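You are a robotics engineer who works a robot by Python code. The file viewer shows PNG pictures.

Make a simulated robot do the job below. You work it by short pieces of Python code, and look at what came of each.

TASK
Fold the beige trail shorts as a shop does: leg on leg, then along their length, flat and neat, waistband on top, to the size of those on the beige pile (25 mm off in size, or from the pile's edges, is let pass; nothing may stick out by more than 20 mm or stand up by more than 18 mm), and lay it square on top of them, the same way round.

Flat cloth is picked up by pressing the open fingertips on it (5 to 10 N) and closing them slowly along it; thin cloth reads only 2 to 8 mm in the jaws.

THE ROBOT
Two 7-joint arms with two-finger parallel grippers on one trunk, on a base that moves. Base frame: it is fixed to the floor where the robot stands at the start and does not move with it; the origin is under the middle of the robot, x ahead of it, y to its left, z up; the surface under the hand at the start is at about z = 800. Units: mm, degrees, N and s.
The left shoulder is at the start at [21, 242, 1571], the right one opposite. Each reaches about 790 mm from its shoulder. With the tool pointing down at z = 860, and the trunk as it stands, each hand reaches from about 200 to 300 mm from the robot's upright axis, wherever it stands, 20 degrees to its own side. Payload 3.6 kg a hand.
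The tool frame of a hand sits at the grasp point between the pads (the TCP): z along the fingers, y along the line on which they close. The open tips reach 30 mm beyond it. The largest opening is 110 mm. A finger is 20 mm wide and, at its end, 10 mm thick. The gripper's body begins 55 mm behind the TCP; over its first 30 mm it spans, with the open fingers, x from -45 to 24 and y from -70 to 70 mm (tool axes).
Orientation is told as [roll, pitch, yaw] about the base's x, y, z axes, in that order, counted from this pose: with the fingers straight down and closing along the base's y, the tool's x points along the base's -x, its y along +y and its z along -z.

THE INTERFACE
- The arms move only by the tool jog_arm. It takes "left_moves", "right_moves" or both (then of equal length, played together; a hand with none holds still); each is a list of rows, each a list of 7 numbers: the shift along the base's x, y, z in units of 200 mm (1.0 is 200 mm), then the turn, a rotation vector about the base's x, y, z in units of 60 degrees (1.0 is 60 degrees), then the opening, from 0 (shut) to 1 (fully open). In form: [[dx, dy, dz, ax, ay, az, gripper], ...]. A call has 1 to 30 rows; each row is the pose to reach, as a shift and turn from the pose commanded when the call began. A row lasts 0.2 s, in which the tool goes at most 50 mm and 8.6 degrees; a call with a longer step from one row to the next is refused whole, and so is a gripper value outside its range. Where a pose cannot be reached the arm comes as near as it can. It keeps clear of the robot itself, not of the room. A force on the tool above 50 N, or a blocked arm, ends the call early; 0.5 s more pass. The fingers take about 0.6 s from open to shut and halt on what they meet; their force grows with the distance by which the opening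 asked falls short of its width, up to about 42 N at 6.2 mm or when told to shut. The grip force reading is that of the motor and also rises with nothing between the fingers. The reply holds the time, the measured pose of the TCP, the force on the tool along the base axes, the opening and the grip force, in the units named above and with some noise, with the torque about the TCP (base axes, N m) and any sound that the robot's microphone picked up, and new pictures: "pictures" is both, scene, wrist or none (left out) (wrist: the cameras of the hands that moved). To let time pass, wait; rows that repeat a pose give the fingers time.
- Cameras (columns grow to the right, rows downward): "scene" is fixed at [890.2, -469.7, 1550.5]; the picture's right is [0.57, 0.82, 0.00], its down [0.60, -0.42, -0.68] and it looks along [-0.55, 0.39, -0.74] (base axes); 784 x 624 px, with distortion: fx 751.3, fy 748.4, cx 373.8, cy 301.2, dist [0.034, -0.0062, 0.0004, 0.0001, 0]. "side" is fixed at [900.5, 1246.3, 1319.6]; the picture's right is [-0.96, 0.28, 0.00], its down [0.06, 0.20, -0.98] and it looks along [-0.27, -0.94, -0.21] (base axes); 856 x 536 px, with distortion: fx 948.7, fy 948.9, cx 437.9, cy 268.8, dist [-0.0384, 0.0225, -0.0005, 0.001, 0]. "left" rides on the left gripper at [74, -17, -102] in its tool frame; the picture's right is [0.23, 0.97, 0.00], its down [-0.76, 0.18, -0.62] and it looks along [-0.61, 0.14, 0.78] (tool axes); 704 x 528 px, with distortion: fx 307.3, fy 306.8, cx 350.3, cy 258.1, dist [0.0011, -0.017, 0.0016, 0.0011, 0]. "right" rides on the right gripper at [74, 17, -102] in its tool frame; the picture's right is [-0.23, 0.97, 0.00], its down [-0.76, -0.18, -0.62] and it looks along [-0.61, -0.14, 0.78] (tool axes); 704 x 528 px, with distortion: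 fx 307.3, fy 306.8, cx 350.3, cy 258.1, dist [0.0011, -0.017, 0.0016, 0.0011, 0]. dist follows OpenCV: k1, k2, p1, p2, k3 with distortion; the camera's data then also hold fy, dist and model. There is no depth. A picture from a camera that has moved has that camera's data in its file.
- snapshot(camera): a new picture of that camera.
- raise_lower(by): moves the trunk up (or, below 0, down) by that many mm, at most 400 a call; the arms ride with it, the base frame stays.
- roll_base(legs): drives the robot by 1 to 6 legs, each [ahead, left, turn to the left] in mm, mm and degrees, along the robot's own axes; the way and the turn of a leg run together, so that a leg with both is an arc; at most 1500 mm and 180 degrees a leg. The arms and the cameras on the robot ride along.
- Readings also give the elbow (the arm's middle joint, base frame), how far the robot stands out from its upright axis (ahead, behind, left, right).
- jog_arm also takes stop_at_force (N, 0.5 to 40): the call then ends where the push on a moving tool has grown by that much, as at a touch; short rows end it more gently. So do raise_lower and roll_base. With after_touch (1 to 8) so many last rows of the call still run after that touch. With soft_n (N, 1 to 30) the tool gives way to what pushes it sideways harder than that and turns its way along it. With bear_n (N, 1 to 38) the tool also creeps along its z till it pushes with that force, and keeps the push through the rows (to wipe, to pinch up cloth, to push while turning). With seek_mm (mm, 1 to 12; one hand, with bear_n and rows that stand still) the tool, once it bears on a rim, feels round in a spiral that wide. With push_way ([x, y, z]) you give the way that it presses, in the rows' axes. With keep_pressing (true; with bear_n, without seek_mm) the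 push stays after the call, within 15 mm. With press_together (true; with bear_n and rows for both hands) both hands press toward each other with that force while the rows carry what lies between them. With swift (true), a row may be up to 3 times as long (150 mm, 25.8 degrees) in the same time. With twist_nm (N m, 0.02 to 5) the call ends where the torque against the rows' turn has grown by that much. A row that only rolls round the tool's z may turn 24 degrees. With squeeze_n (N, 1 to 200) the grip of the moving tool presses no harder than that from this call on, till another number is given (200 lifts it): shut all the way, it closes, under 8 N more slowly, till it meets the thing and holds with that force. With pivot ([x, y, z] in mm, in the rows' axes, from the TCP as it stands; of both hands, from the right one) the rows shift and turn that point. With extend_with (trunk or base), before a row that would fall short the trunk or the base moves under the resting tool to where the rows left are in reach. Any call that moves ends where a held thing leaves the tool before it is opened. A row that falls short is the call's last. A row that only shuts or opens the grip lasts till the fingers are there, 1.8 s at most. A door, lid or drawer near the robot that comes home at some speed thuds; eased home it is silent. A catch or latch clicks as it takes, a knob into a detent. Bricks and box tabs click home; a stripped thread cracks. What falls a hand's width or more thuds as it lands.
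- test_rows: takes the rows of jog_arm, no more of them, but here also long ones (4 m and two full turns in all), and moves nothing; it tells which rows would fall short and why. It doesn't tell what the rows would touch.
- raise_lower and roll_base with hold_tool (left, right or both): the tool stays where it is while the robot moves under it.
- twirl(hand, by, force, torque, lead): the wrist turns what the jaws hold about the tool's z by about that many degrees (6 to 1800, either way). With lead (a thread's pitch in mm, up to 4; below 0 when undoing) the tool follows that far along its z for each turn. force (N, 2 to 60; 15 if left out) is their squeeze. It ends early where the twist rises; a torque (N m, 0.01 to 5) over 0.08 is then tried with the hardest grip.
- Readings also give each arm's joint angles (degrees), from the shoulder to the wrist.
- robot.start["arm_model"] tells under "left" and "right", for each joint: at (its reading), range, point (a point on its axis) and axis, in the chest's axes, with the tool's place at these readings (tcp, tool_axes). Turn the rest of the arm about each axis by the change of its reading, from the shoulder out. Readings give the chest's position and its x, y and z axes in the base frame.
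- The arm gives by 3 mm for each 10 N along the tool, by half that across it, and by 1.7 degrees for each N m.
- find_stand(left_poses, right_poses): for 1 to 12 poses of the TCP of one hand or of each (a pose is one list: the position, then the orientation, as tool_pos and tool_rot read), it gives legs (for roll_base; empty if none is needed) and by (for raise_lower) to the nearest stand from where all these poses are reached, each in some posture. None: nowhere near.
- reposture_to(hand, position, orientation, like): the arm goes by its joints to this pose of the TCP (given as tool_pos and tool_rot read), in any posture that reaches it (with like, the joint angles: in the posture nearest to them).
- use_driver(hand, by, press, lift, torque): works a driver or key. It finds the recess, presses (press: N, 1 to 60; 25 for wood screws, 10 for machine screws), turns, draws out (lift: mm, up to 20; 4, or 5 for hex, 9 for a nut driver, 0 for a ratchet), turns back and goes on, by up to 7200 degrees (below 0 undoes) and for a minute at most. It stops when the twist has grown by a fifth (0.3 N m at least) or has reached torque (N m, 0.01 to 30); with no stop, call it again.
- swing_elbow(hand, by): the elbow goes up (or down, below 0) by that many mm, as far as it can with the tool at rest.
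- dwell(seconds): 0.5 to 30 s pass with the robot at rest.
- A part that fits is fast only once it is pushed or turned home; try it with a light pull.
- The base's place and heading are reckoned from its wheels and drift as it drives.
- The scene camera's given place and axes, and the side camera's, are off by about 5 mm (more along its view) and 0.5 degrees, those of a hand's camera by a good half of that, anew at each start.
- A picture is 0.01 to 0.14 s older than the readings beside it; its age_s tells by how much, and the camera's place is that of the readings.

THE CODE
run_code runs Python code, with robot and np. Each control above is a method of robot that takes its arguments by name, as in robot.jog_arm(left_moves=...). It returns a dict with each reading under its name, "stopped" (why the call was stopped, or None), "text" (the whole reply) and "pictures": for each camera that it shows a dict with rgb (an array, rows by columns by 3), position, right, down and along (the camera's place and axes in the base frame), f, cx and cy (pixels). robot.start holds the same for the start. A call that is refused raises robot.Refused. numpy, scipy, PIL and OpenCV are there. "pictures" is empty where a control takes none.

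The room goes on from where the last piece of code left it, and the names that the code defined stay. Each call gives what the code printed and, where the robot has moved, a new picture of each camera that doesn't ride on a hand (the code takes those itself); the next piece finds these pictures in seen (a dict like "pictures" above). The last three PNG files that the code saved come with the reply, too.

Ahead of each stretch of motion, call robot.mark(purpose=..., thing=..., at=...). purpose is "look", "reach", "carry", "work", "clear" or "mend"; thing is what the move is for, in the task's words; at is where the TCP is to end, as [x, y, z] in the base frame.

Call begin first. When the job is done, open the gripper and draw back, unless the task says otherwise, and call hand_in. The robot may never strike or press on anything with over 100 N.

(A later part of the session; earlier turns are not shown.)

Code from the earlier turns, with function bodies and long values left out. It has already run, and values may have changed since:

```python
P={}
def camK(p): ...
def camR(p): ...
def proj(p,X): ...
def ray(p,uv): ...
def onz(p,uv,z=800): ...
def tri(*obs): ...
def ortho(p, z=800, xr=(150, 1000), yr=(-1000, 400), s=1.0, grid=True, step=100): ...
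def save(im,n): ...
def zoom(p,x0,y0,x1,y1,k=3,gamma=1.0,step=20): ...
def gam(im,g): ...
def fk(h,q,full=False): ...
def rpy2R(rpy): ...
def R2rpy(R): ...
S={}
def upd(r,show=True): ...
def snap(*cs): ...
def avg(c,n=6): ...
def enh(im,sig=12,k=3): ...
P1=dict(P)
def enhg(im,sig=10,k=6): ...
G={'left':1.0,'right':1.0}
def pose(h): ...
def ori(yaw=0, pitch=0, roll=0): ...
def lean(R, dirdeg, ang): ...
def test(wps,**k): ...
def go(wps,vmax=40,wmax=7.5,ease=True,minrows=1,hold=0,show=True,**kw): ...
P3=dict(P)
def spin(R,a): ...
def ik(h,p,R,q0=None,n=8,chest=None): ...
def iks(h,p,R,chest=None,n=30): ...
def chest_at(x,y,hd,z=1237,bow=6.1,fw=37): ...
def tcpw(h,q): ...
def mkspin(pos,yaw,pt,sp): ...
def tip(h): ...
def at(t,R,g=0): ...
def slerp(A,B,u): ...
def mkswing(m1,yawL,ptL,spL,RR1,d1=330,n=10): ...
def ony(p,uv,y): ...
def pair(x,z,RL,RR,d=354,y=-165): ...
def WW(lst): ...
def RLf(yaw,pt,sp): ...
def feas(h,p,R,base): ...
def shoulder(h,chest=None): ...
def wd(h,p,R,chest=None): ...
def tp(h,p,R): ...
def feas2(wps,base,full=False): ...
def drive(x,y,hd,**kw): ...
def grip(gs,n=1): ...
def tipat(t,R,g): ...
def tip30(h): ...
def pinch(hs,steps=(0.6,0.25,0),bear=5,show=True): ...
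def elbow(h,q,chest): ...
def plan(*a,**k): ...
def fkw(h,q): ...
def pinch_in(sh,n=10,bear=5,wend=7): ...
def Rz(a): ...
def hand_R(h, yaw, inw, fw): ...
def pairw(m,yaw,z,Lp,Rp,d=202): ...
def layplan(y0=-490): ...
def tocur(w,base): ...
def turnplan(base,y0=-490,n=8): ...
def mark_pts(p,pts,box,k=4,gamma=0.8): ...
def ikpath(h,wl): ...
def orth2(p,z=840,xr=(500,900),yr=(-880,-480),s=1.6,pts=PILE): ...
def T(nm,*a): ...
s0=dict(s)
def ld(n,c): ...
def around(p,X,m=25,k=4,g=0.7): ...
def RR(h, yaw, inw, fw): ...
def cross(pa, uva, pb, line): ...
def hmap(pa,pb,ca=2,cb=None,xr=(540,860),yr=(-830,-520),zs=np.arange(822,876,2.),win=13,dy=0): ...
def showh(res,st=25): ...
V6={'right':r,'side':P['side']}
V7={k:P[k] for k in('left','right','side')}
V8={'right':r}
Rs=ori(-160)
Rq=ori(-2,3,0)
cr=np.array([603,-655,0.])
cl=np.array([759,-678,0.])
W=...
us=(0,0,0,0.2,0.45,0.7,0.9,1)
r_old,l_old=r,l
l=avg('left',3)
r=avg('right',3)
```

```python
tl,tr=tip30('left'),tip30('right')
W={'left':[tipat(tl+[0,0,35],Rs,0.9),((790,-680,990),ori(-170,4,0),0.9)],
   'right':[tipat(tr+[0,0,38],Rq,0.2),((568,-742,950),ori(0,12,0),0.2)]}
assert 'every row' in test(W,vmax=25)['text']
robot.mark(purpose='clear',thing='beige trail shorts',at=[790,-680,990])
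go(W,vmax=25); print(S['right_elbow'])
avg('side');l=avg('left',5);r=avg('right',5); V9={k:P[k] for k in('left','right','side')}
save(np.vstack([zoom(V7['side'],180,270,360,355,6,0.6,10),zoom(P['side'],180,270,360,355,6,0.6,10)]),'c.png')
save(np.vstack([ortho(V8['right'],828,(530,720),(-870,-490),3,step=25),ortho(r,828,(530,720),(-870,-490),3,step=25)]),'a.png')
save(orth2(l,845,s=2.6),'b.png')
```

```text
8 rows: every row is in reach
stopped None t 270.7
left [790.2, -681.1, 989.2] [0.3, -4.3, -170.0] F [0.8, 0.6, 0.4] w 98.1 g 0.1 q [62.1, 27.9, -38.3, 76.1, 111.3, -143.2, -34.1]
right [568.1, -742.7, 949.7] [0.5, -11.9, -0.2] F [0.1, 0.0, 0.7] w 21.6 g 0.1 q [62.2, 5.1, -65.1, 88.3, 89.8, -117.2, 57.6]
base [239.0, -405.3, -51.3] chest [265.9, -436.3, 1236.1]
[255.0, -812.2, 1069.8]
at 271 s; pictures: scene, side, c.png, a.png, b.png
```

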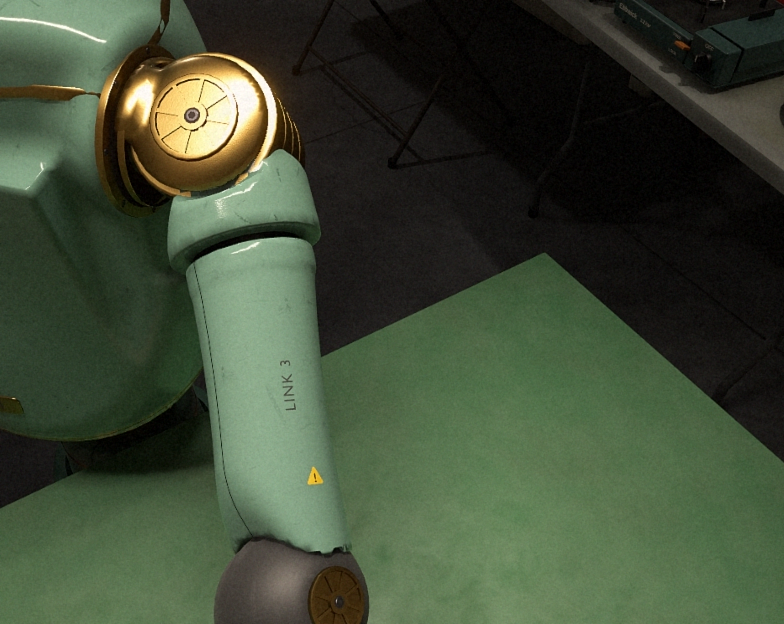

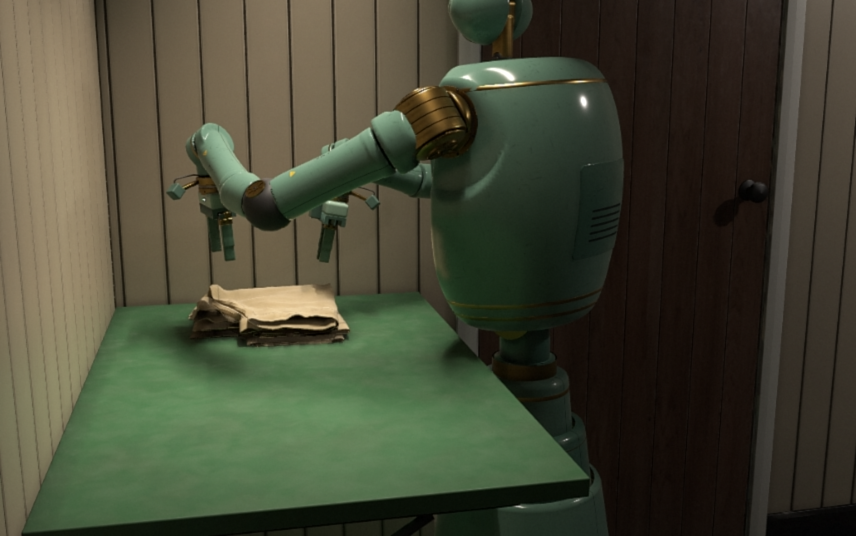

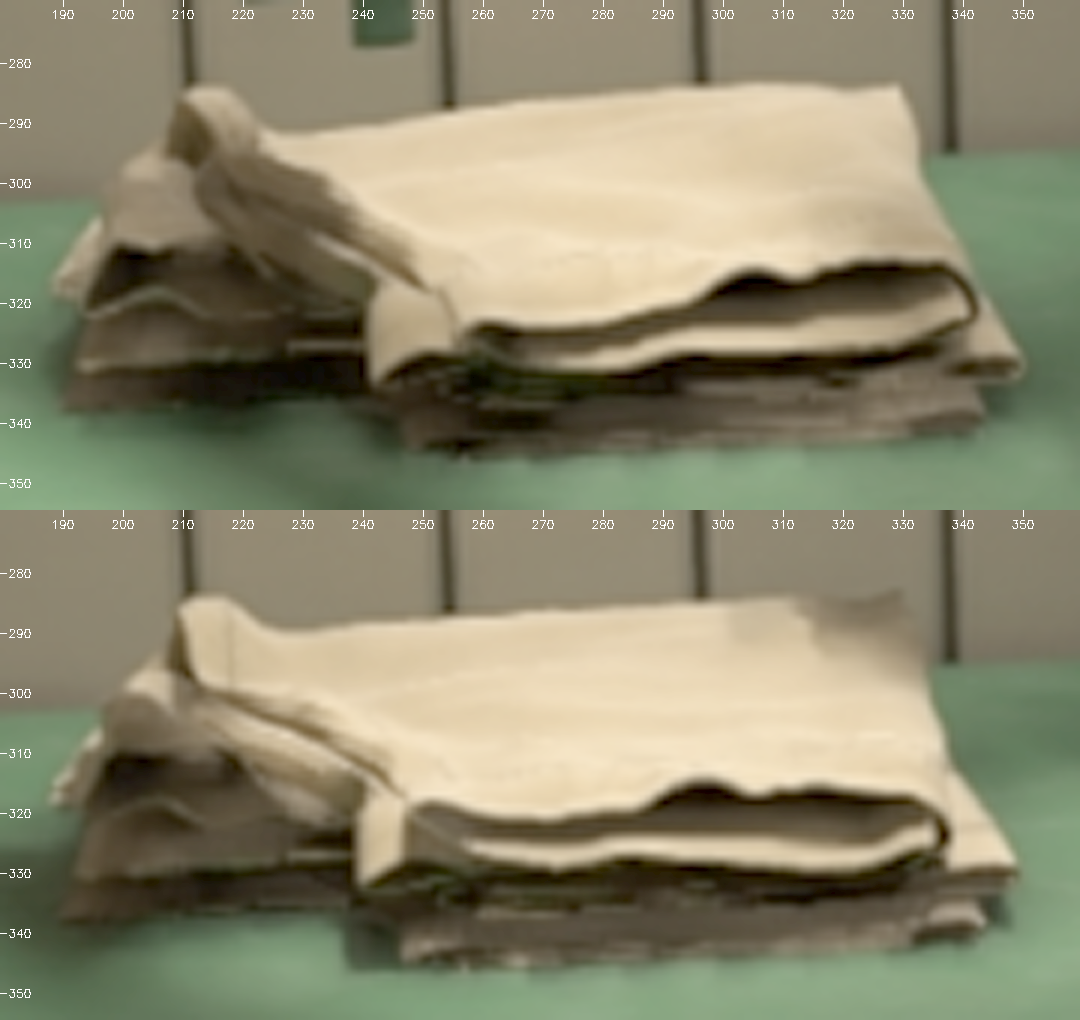

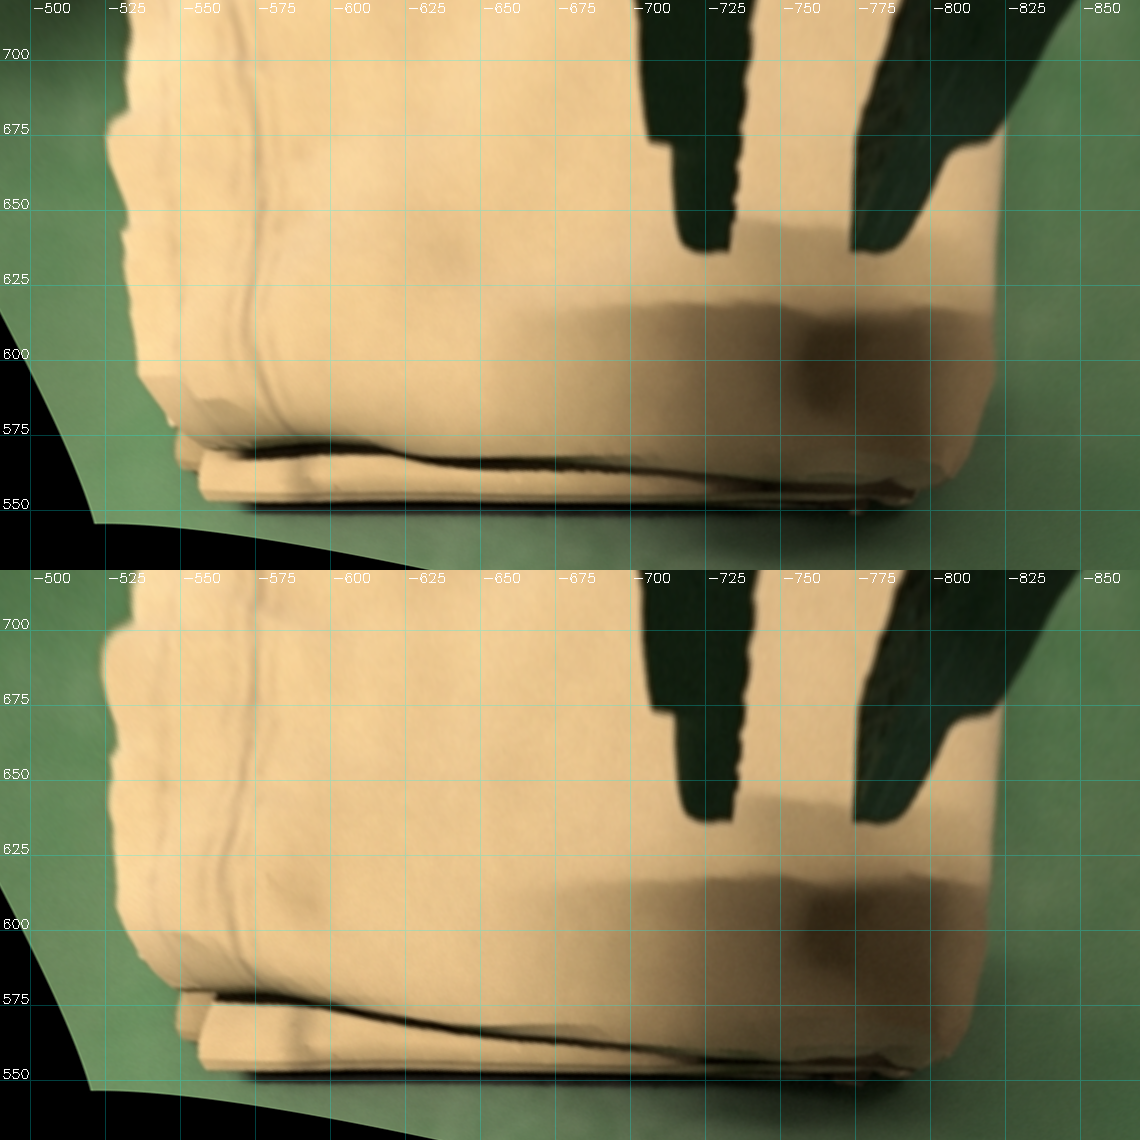

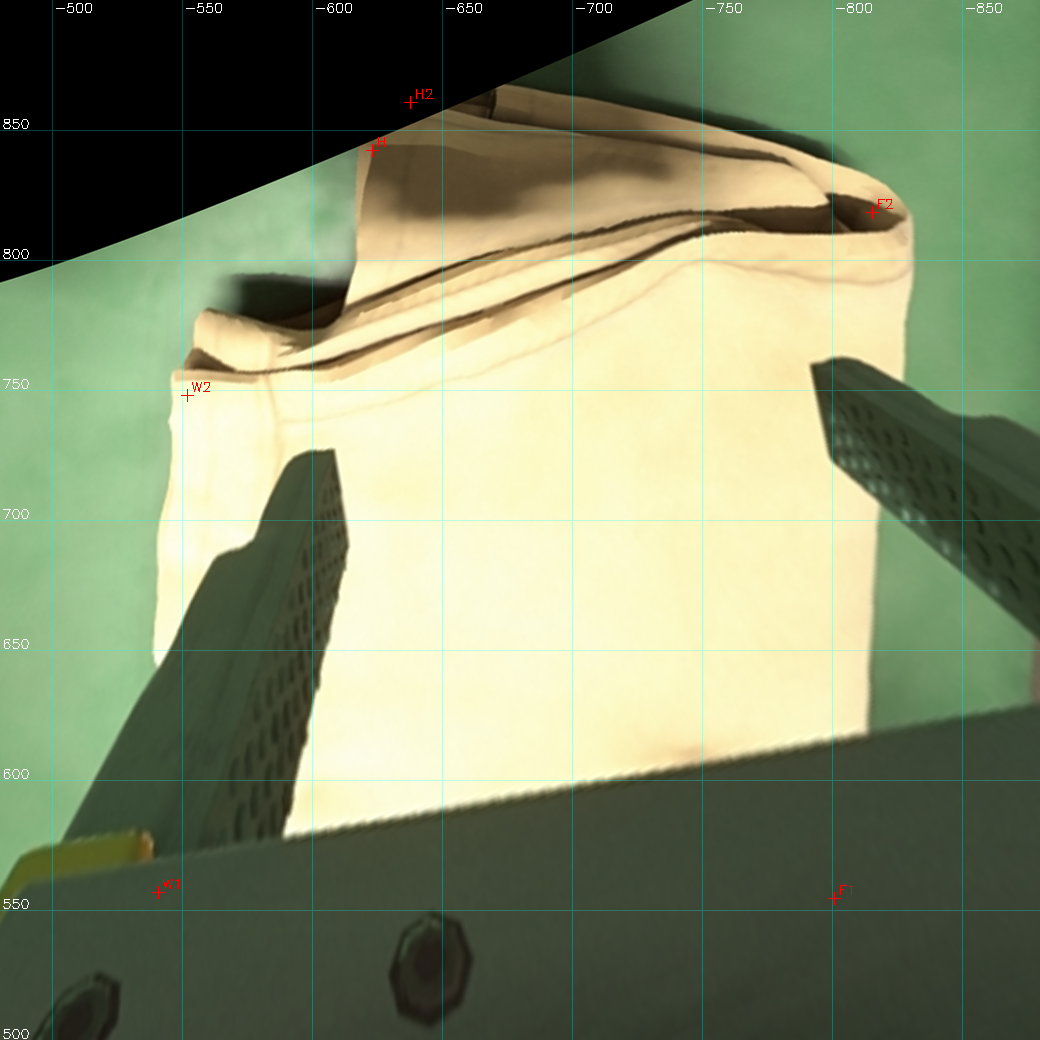

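```python
r=V9['right']
a=zoom(r,230,85,330,160,7,0.55,10); b=zoom(r,590,5,670,80,7,0.7,10)
c=zoom(V7['right'],350,25,430,100,7,0.7,10); d=zoom(P1['right'],90,160,140,205,7,0.7,10); e=zoom(P3['right'],40,135,100,180,7,0.7,10)
def hcat(ims):
    H=max(i.shape[0] for i in ims); return np.hstack([np.pad(i,((0,H-i.shape[0]),(0,4),(0,0))) for i in ims])
save(hcat([a,b]),'a.png'); save(hcat([c,d,e]),'b.png')
save(hcat([zoom(P1['right'],275,120,325,165,7,0.7,10),zoom(P3['right'],275,70,330,115,7,0.7,10),zoom(s0,315,285,360,345,7,0.7,10)]),'c.png')
```

```text
at 271 s; pictures: a.png, b.png, c.png
```

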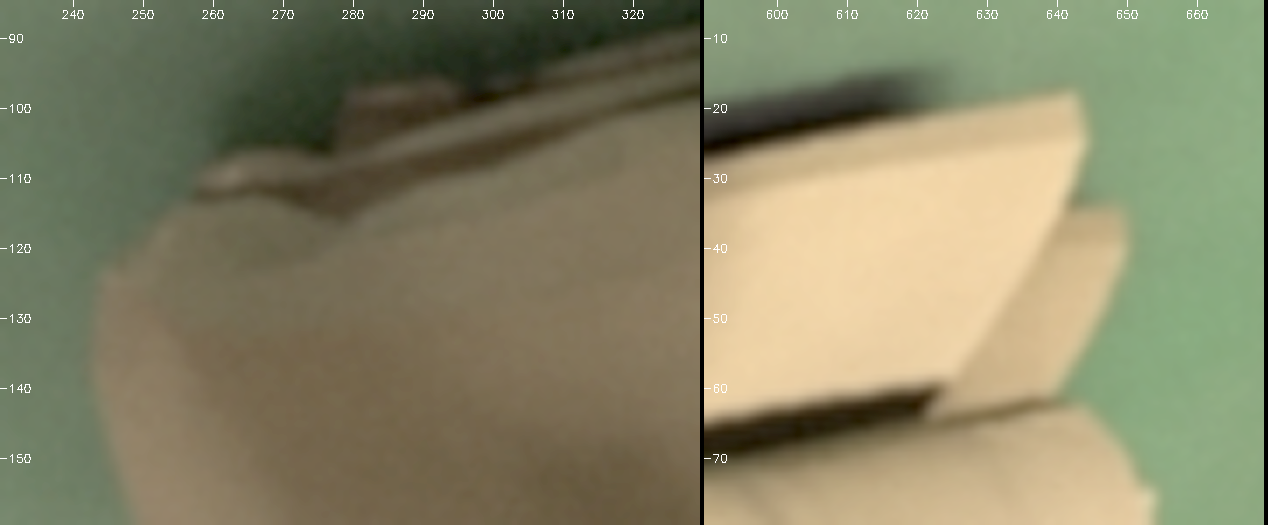

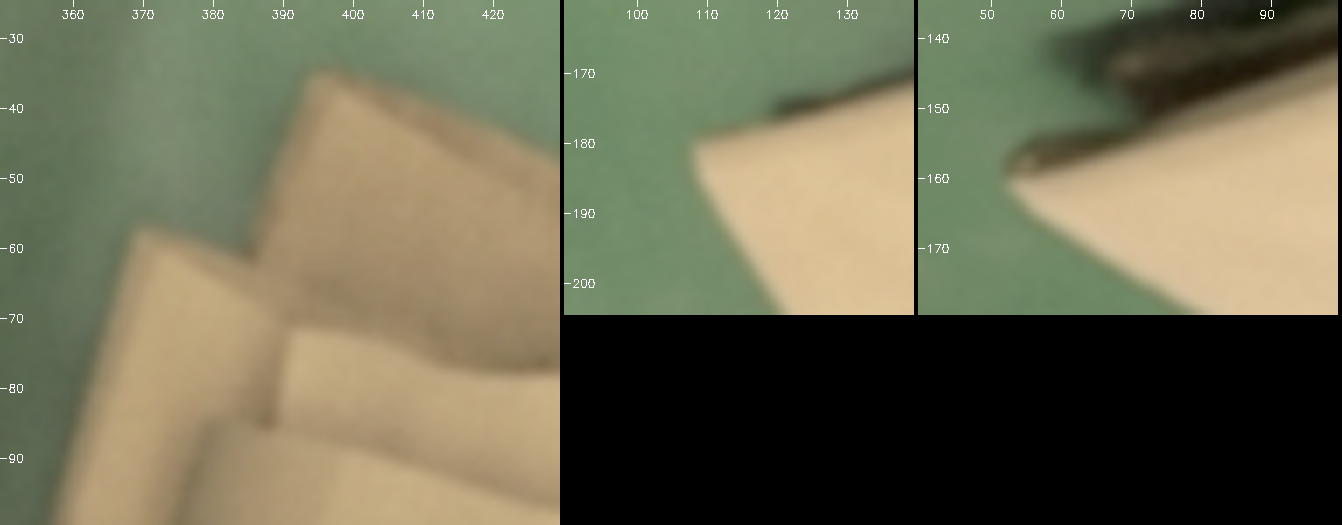

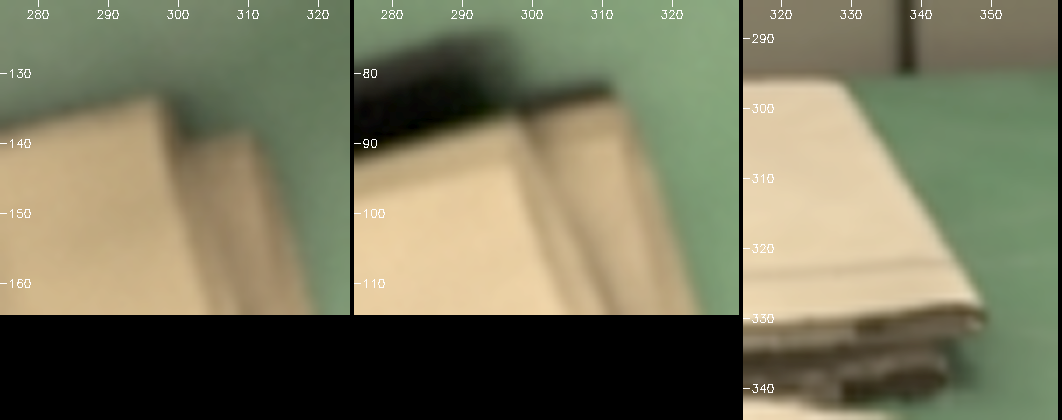

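```python
r9,r7=V9['right'],V7['right']
T('W1 new',(r9,(643,19)),(r7,(369,57.5)))
T('W1 new3',(r9,(643,19)),(r7,(369,57.5)),(V6['right'],(276,205)))
T('E new',(r9,(649,35)),(r7,(394,35)))
T('W1 old',(P1['right'],(297,133)),(P3['right'],(297.5,86.5)))
T('E old',(P1['right'],(310,138.5)),(P3['right'],(311.5,84)))
T('F1 old',(P1['right'],(108,180)),(P3['right'],(52.5,159.5)))
T('F1 mix',(P1['right'],(108,180)),(P3['right'],(52.5,159.5)),(r9,(257.5,111.5)))
T('F1 lower',(P1['right'],(119.5,175)),(P3['right'],(66,144)),(r9,(278.5,99)))
T('W1 mix',(P1['right'],(297,133)),(P3['right'],(297.5,86.5)),(r9,(643,19)),(r7,(369,57.5)))
for z in(808,812,816,820): print(z,onz(r9,(643,19),z).round(1),onz(r9,(257.5,111.5),z+3).round(1))
```

```text
W1 new (array([ 557.5, -547.7,  815.6]), [array([ 1.1, -2.8]), array([1.6, 1.2])])
W1 new3 (array([ 556.8, -547.2,  815.5]), [array([ 2.1, -4.1]), array([1. , 0.2]), array([2.4, 0.8])])
E new (array([ 573.7, -529.2,  803. ]), [array([ 0.9, -2.3]), array([1.4, 1.1])])
W1 old (array([ 556.6, -540.5,  817.2]), [array([ 1. , -0.3]), array([-1.2,  0.6])])
E old (array([ 569.9, -530.3,  803.9]), [array([ 0.7, -0.2]), array([-0.9,  0.4])])
F1 old (array([ 554.9, -803.6,  822.1]), [array([ 0.1, -0. ]), array([-0.2,  0.1])])
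F1 mix (array([ 552. , -795.7,  828.3]), [array([ 0.7, -1.3]), array([1.9, 1.7]), array([-2.6, -0.4])])
F1 lower (array([ 552.3, -783.4,  815.6]), [array([ 3.1, -2.2]), array([0.4, 3.8]), array([-3.7, -0.4])])
W1 mix (array([ 558.7, -544. ,  812.4]), [array([-0.7,  1. ]), array([-4.5, -0.7]), array([ 2.8, -3. ]), array([ 4.2, -4.2])])
808 [[ 562.  -541.7  808. ]] [[ 559.2 -800.   811. ]]
812 [[ 560.4 -545.   812. ]] [[ 557.6 -798.6  815. ]]
816 [[ 558.9 -548.2  816. ]] [[ 556.1 -797.3  819. ]]
820 [[ 557.3 -551.5  820. ]] [[ 554.6 -796.   823. ]]
at 271 s; pictures: none, as the robot has not moved
```

```python
l,s=V9['left'],V9['side']
save(zoom(l,220,0,520,200,4,0.9,20),'a.png'); save(zoom(s,180,280,240,342,16,0.55,5),'b.png')
print(l['position'])
for y in(-660,-670): print([ony(s,np.array(uv)+[3,-1],y).round() for uv in[(188,317),(191,314),(191,320),(194,321)]])
print('pile hem',[ony(s,np.array(uv)+[3,-1],y).round() for uv,y in[((192.5,330),-638),((190,337),-625)]])
Rh=RR('left',-98,10,27)
W={'left':[tipat((850,-665,900),RR('left',-125,7,16),0.5),tipat((868,-668,862),Rh,0.25),tipat((866,-680,822),Rh,0.25),tipat((860,-638,828),Rh,0)]}
test(W); ikpath('left',W['left'])
```

```text
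[ 867.4 -648.  1084.7]
[array([[ 865., -660.,  832.]]), array([[ 858., -660.,  838.]]), array([[ 859., -660.,  825.]]), array([[ 853., -660.,  823.]])]
[array([[ 864., -670.,  829.]]), array([[ 858., -670.,  835.]]), array([[ 859., -670.,  823.]]), array([[ 853., -670.,  820.]])]
pile hem [array([[ 858., -638.,  810.]]), array([[ 864., -625.,  800.]])]
16 rows: every row is in reach
left [ 854. -657.  929.] 0.0 [  52.   32.  -26.   69.   94. -114.  -26.] [ 720. -369. 1064.] 528
left [ 874. -655.  888.] 0.0 [  47.   31.  -19.   60.   92. -100.  -20.] [ 710. -359. 1047.] 549
left [ 872. -667.  848.] 0.0 [ 49.  27. -20.  50.  87. -93. -28.] [ 703. -382. 1046.] 568
left [ 866. -625.  854.] 0.0 [ 40.  33. -18.  64.  92. -96. -23.] [ 700. -332. 1029.] 541
at 271 s; pictures: scene, side, a.png, b.png
```

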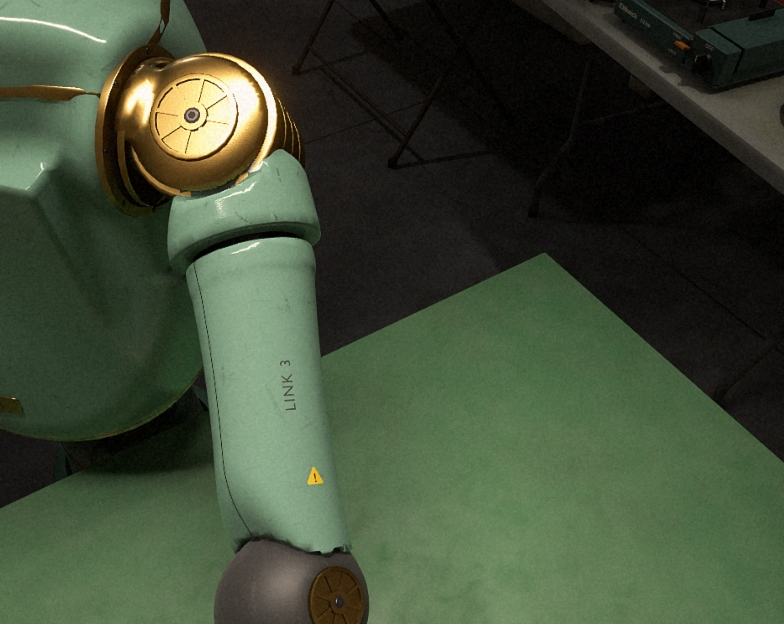

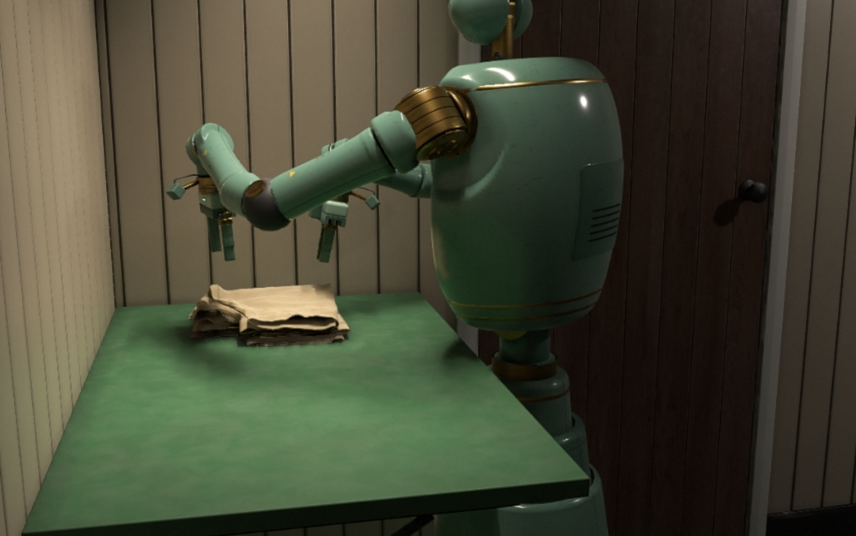

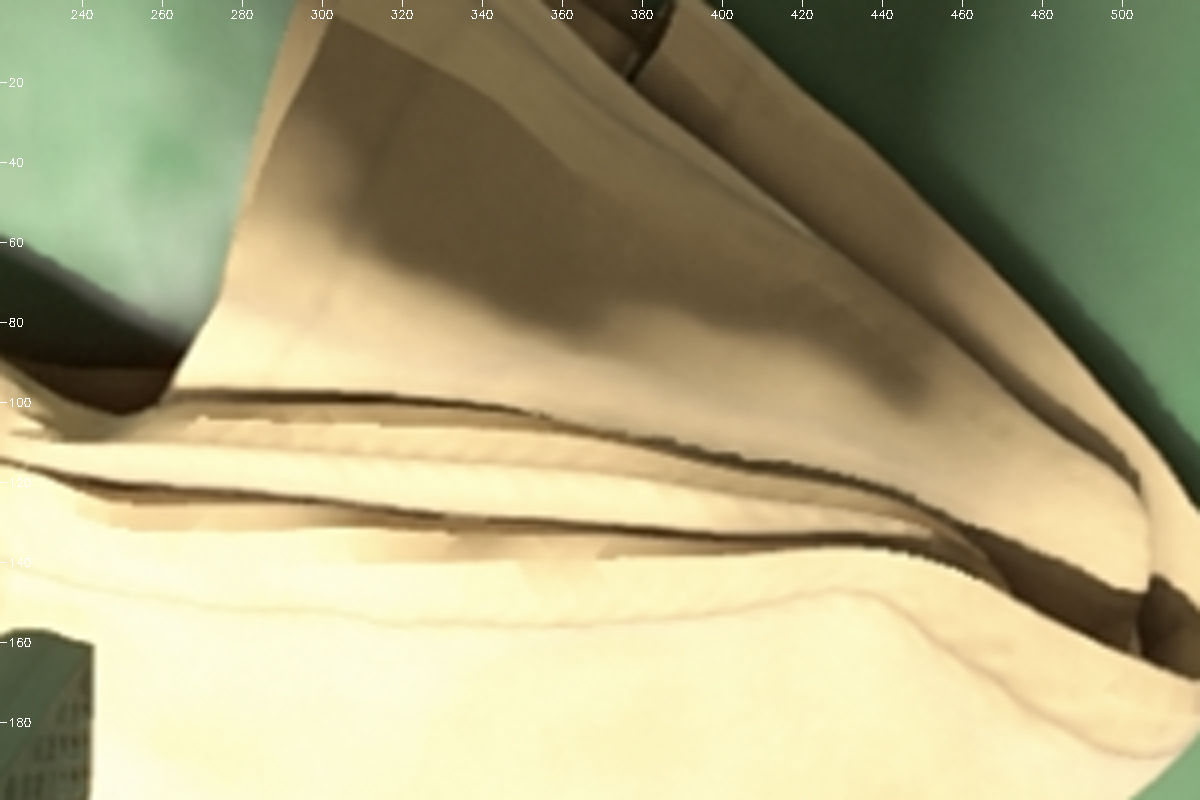

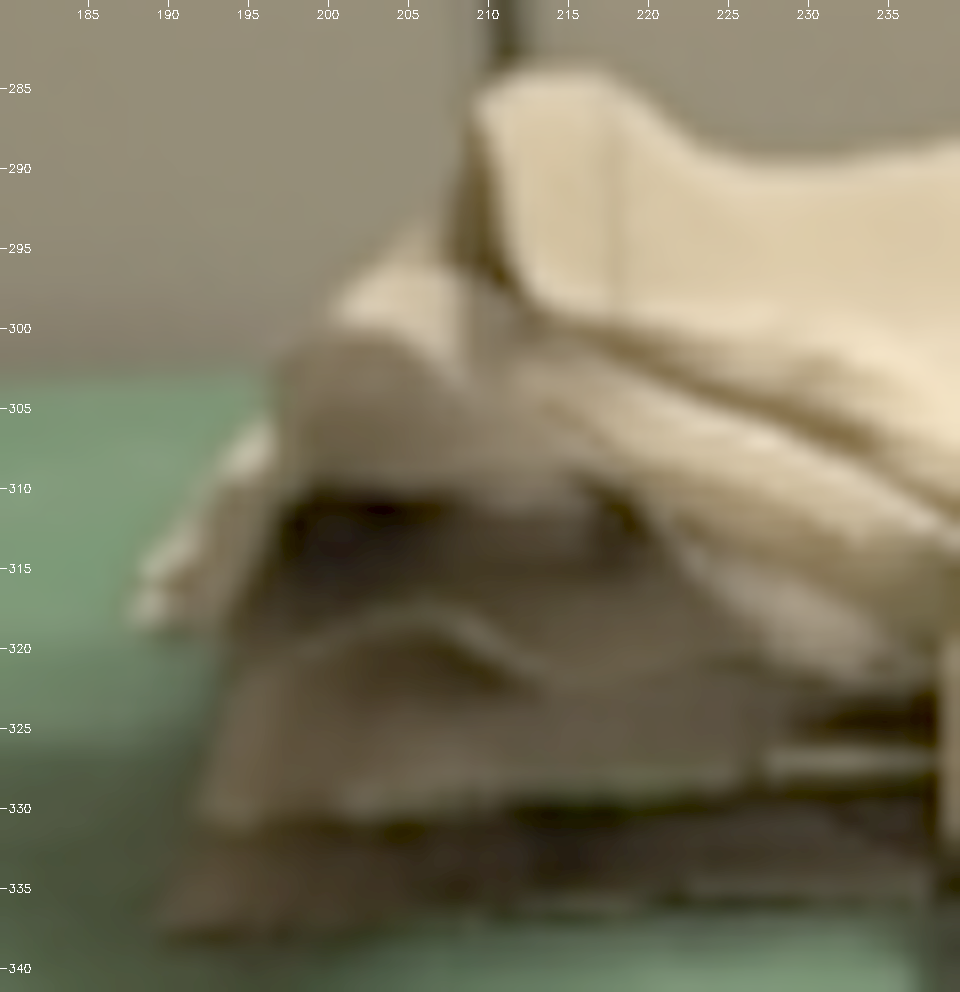

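```python
Rh=RR('left',-99,12,24)
W={'left':[tipat((850,-665,905),RR('left',-125,8,15),0.5),tipat((869,-672,868),Rh,0.22)]}
assert 'every row' in test(W)['text']
print(wd('left',*tipat((866,-682,822),Rh,0)[:2]))
robot.mark(purpose='reach',thing='beige trail shorts',at=tipat((866,-682,822),Rh,0)[0].tolist())
go(W)
avg('side');l=avg('left',4); V10={'left':l,'side':P['side']}
save(zoom(l,180,0,520,280,3,0.8,20),'a.png'); save(zoom(P['side'],160,260,260,345,9,0.55,10),'b.png')
```

```text
13 rows: every row is in reach
579
stopped None t 273.5
left [875.1, -660.4, 894.1] [-9.1, -24.9, -99.6] F [1.0, -0.1, 0.1] w 24.0 g 0.1 q [52.2, 29.6, -21.0, 54.2, 93.4, -104.7, -19.1]
right [568.4, -742.3, 949.5] [0.4, -11.8, -0.2] F [0.2, -0.1, 0.7] w 21.6 g 0.1 q [62.3, 5.1, -65.2, 88.2, 89.8, -117.2, 57.7]
base [239.0, -405.3, -51.3] chest [266.0, -436.4, 1236.1]
at 274 s; pictures: scene, side, a.png, b.png
```

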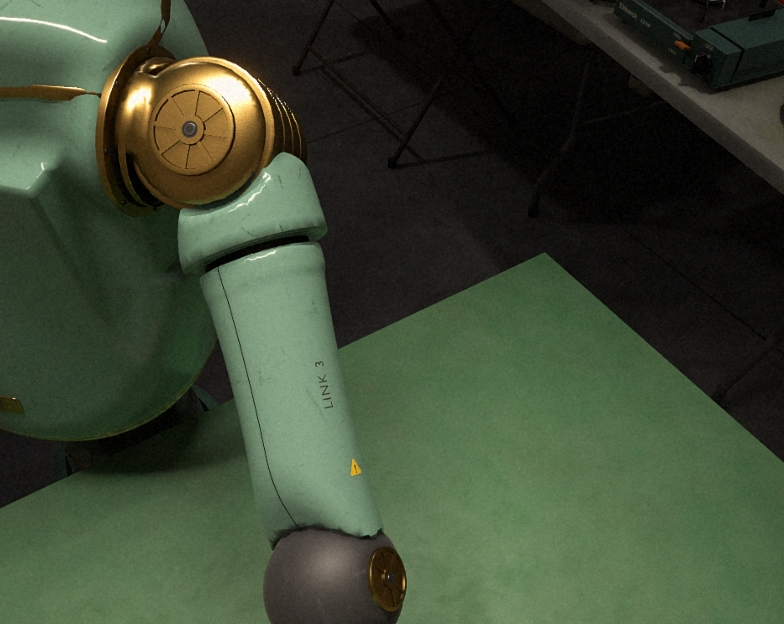

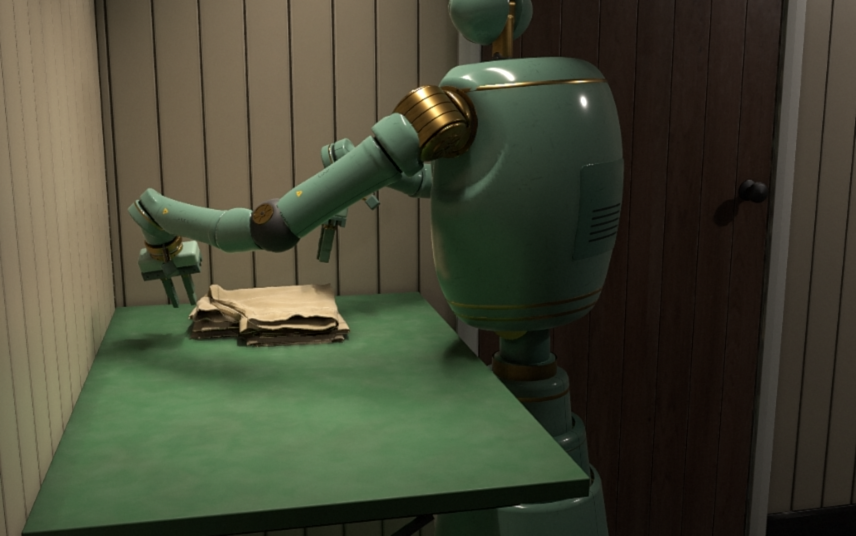

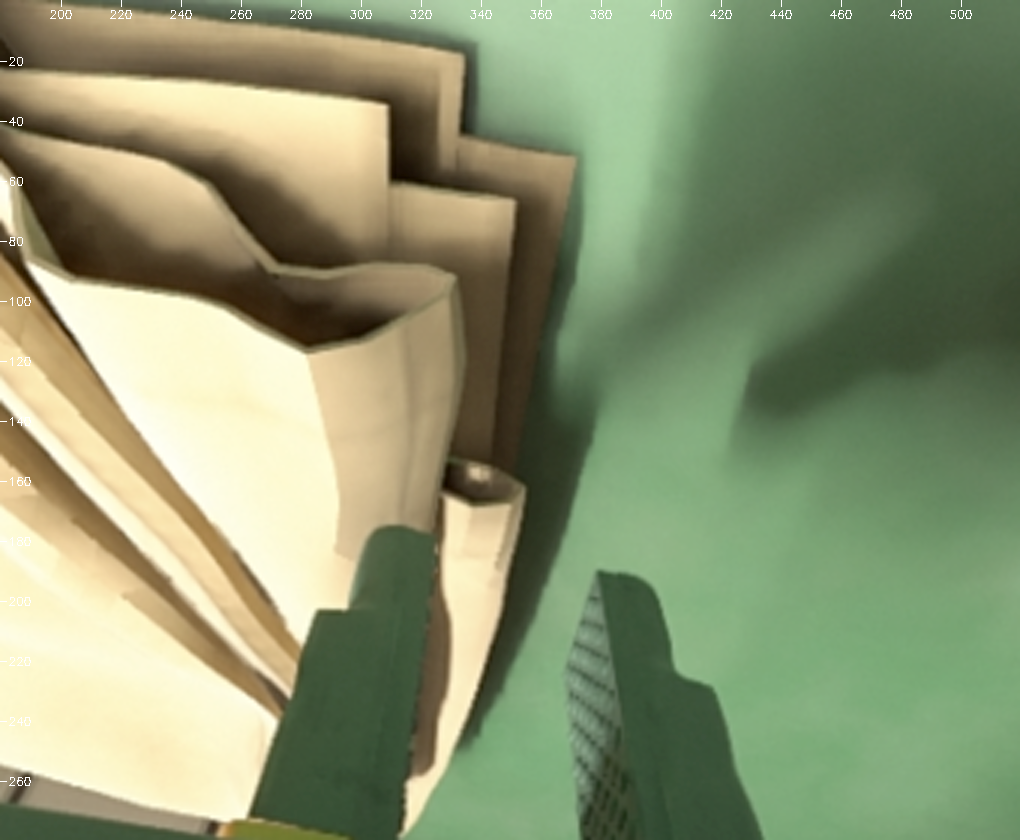

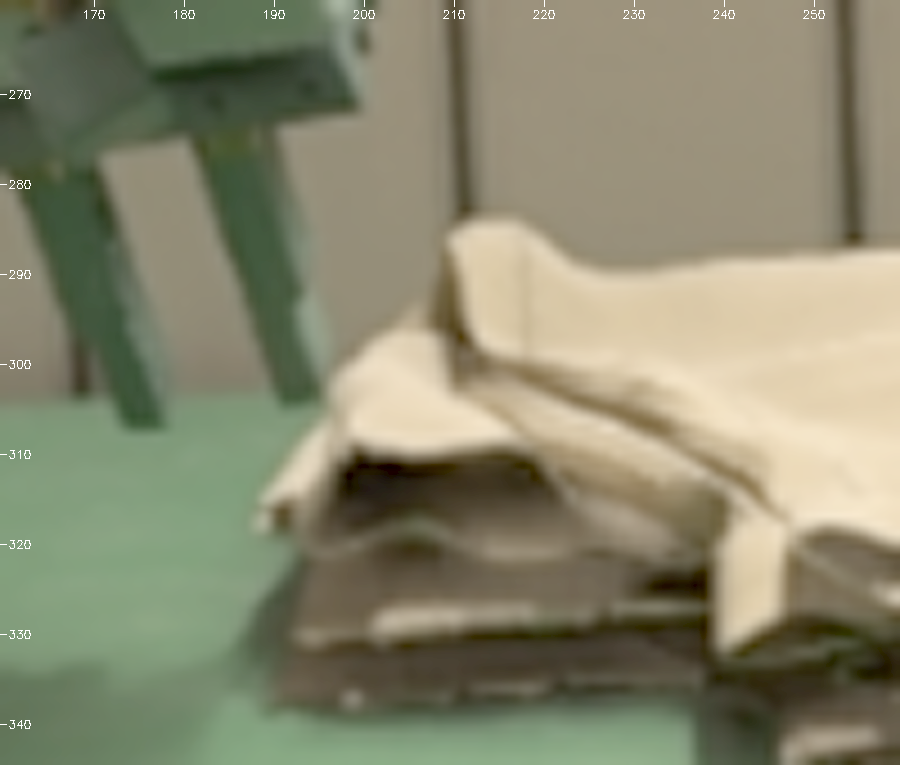

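```python
l,s=V10['left'],V10['side']; p,Rr_=pose('left')
for sg,uv in((1,(178,307.3)),(-1,(190.5,304.7))):
    X=p+Rr_@[10,sg*12,30]; print(sg,X.round(1),(proj(s,X)-uv).round(1),proj(l,X).round())
off=np.mean([proj(s,p+Rr_@[10,sg*12,30])-uv for sg,uv in((1,(178,307.3)),(-1,(190.5,304.7)))],0); print(off)
T('strip edge',(l,(354.5,162)),(s,np.array((188,317))+off))
T('strip top',(l,(346,167)),(s,np.array((189.5,315))+off))
T('lower leg edge',(l,(331,91)),(s,np.array((193.5,320))+off))
T('lower leg crest',(l,(283,117)),(s,np.array((198,309.5))+off))
T('pile H2',(l,(351,66)),(s,np.array((192.3,330.3))+off))
T('pile H',(l,(309,35)),(s,np.array((201,329))+off))
for z in(826,832): print(z,[onz(l,uv,z).round() for uv in[(329,152),(327,165),(325,180),(354,162),(349,200),(340,230)]])
```

```text
1 [ 881.4 -665.7  861.3] [ 3.5 -5.6] [380. 202.]
-1 [ 858.3 -660.2  864.7] [ 2.9 -4.7] [330. 192.]
[ 3.2 -5.2]
strip edge (array([ 863.7, -664.4,  839.5]), [array([-0.2,  0. ]), array([ 0., -0.])])
strip top (array([ 860.4, -664.8,  843.4]), [array([ 0.1, -0. ]), array([ 0.1, -0. ])])
lower leg edge (array([ 854.6, -625.5,  842.3]), [array([-1.2,  0.2]), array([-0.2,  0.1])])
lower leg crest (array([ 843.7, -622.8,  864.2]), [array([ 2.1, -0.7]), array([ 0.4, -0.3])])
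pile H2 (array([ 857.9, -626.5,  821.2]), [array([-0.9,  0.1]), array([-0.1,  0. ])])
pile H (array([ 841.6, -613.5,  825.9]), [array([-1.5,  0.3]), array([-0.2,  0.1])])
826 [array([[ 846., -673.,  826.]]), array([[ 844., -683.,  826.]]), array([[ 841., -697.,  826.]]), array([[ 860., -678.,  826.]]), array([[ 856., -712.,  826.]]), array([[ 848., -751.,  826.]])]
832 [array([[ 848., -667.,  832.]]), array([[ 846., -677.,  832.]]), array([[ 843., -690.,  832.]]), array([[ 862., -672.,  832.]]), array([[ 858., -705.,  832.]]), array([[ 850., -742.,  832.]])]
at 274 s; pictures: none, as the robot has not moved
```

```python
def lcorr(l):
    q=dict(l); q['position']=np.array(l['position'])+6.5*np.array(l['down'])+1.4*np.array(l['right']); return q
lc=lcorr(l); print([proj(lc,p+Rr_@[10,sg*12,30]).round() for sg in(1,-1)])
E_=tri((lc,(354.5,162)),(s,np.array((188,317))+off))[0]; L_=tri((lc,(331,91)),(s,np.array((193.5,320))+off))[0]
print(E_.round(1),L_.round(1),[onz(lc,uv,L_[2]).round() for uv in[(329,152),(327,165)]])
ty=E_[1]-7; tx=E_[0]-1
W={'left':[tipat((tx+3,ty+2,852),Rh,0.22),tipat((tx,ty,840),Rh,0.22),tipat((tx,ty,826),Rh,0.22)]}
assert 'every row' in test(W,vmax=10)['text']
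robot.mark(purpose='reach',thing='beige trail shorts',at=W['left'][-1][0].tolist())
go(W,vmax=8,ease=False,stop_at_force=2); print(tip30('left'))
avg('side');l=avg('left',3)
save(zoom(l,180,0,520,280,3,0.8,20),'a.png'); save(zoom(P['side'],160,260,260,345,9,0.55,10),'b.png')
```

```text
[array([377., 189.]), array([327., 178.])]
[ 863.9 -675.7  836.5] [ 854.6 -633.6  840.1] [array([[ 852., -668.,  840.]]), array([[ 850., -677.,  840.]])]
6 rows: every row is in reach
stopped stopped in row 6 (left hand): the force on the tool changed by as much as was asked; the commanded pose now lies on the row's line, as far along as the tool got t 276.1
left [869.7, -671.1, 855.6] [-8.9, -25.6, -99.4] F [1.1, 0.3, 1.3] w 24.0 g 0.5 q [52.0, 26.2, -21.3, 47.0, 88.4, -96.9, -26.8]
right [568.2, -742.2, 949.5] [0.4, -11.8, -0.2] F [0.0, 0.0, 0.7] w 21.6 g 0.0 q [62.3, 5.1, -65.2, 88.2, 89.8, -117.2, 57.7]
base [239.0, -405.3, -51.3] chest [265.8, -436.2, 1236.1]
[ 863.  -683.   828.9]
at 276 s; pictures: scene, side, a.png, b.png
```

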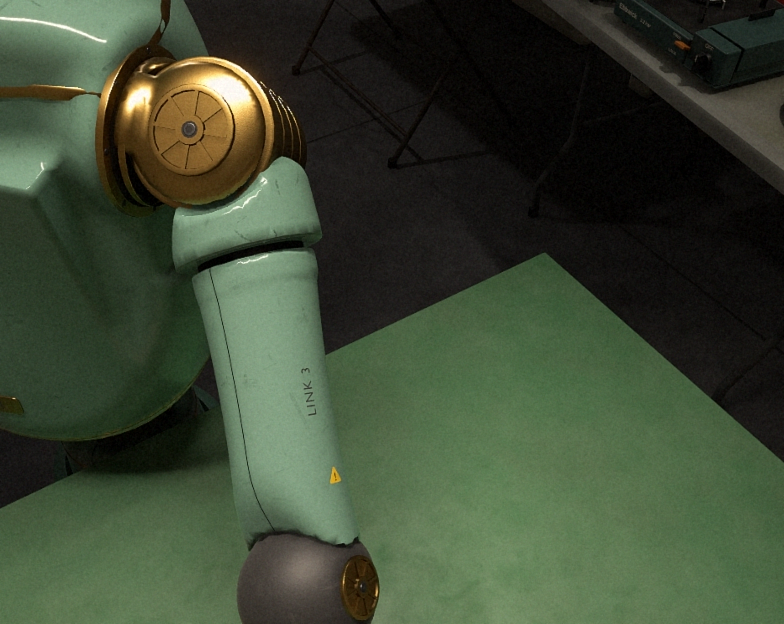

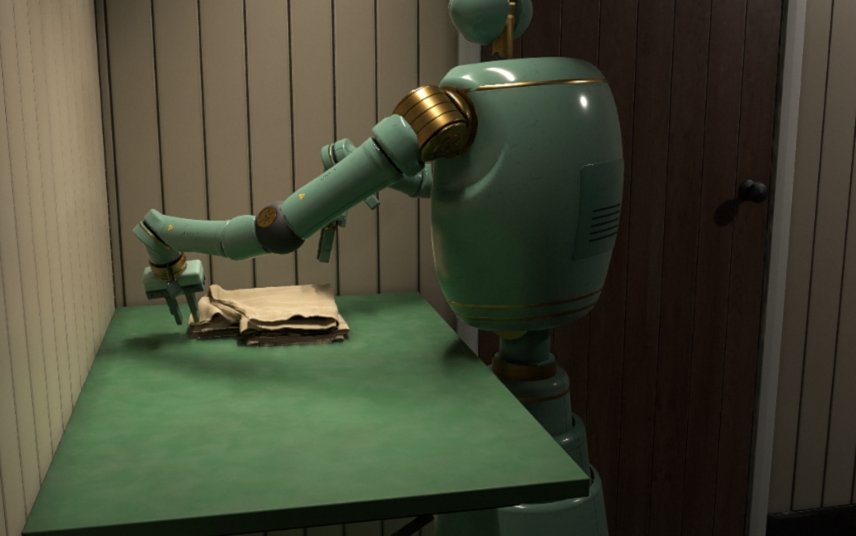

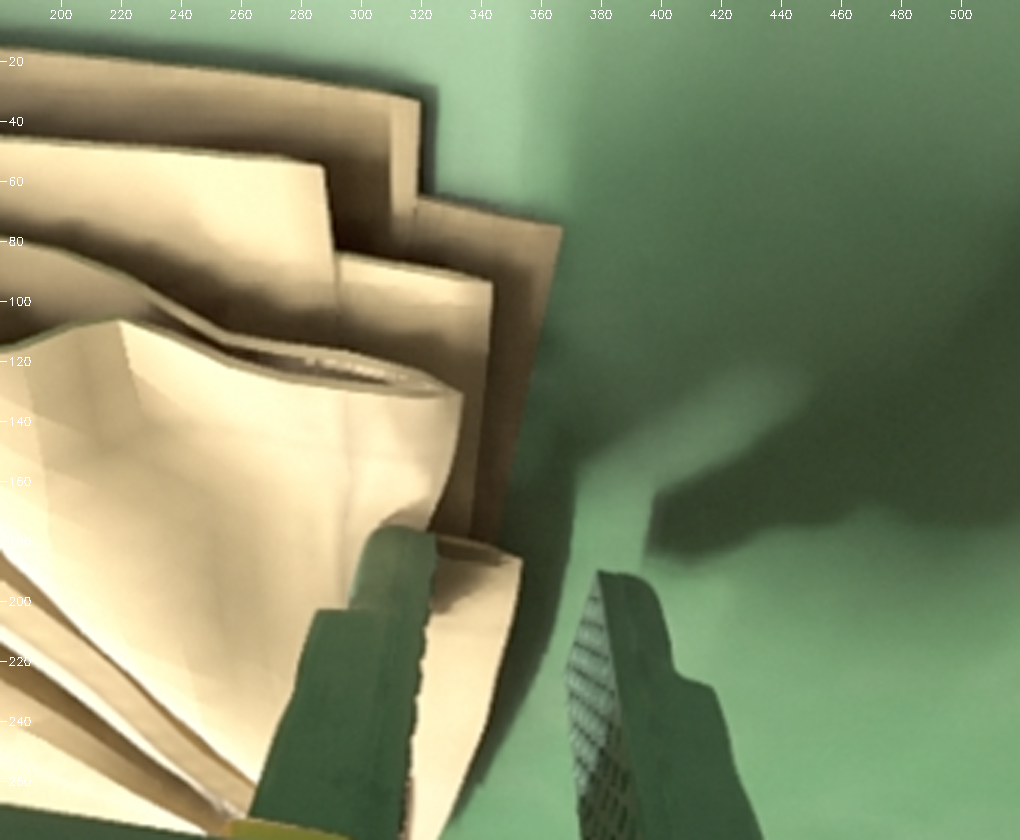

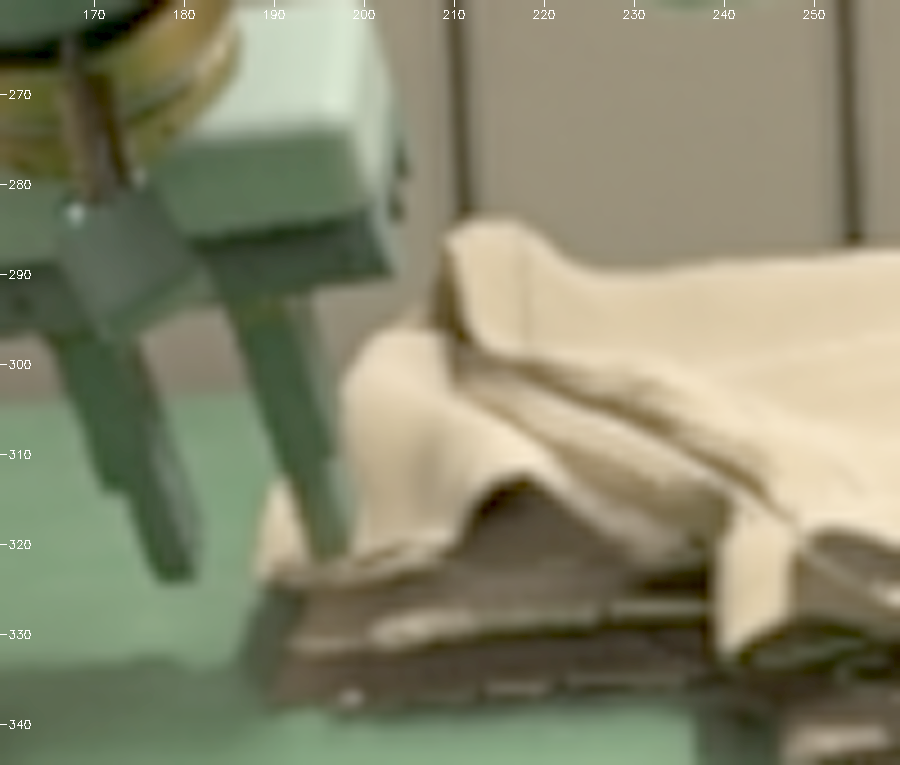

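```python
p,R1=pose('left')
piv=p+R1@[10,-12,30]
R2=lean(R1,-189,6)
p2=piv-R2@[10,-12,30]+[0,0,-1]
print(piv.round(1),(p2+R2@[10,12,30]).round(1),wd('left',p2,R2))
ws=[24,20,16,12,8]
W={'left':[(piv+[0,0,-1]-R2@[10,-w/2,30],R2,w/110) for w in ws]}
t=test(W,vmax=2.5,wmax=4)['text']
if 'every row' in t:
    robot.mark(purpose='work',thing='beige trail shorts',at=W['left'][-1][0].tolist())
    go(W,vmax=2.5,wmax=4,ease=False)
    d=(R2@[0,-3,0])/200
    upd(robot.jog_arm(left_moves=[list(d)+[0,0,0,0]]*3,pictures='none')); G['left']=0.0
    avg('side');l=avg('left',3)
    save(zoom(l,180,0,520,280,3,0.8,20),'a.png'); save(zoom(P['side'],160,260,260,345,9,0.55,10),'b.png')
```

```text
[ 852.9 -671.4  826.2] [ 875.6 -676.7  819.4] 594
6 rows: every row is in reach
stopped None t 277.3
left [865.4, -669.4, 854.3] [-15.4, -25.1, -96.6] F [1.4, 0.2, 0.9] w 8.1 g 0.1 q [55.8, 24.3, -20.5, 38.3, 91.7, -101.1, -27.6]
right [568.3, -742.2, 949.5] [0.4, -11.8, -0.2] F [0.3, -0.1, 0.8] w 21.6 g 0.0 q [62.3, 5.1, -65.2, 88.2, 89.8, -117.2, 57.7]
base [239.0, -405.3, -51.3] chest [265.9, -436.2, 1236.1]
stopped None t 278.0
left [863.0, -668.8, 855.2] [-15.4, -25.1, -96.5] F [1.1, 0.3, 0.8] w 0.0 g 30.8 q [54.9, 24.7, -20.4, 40.2, 92.2, -101.5, -26.4]
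right [568.3, -742.3, 949.5] [0.4, -11.8, -0.2] F [0.2, -0.3, 0.6] w 21.6 g 0.1 q [62.3, 5.1, -65.2, 88.2, 89.8, -117.2, 57.7]
base [239.0, -405.3, -51.3] chest [265.9, -436.4, 1236.1]
at 278 s; pictures: scene, side, a.png, b.png
```

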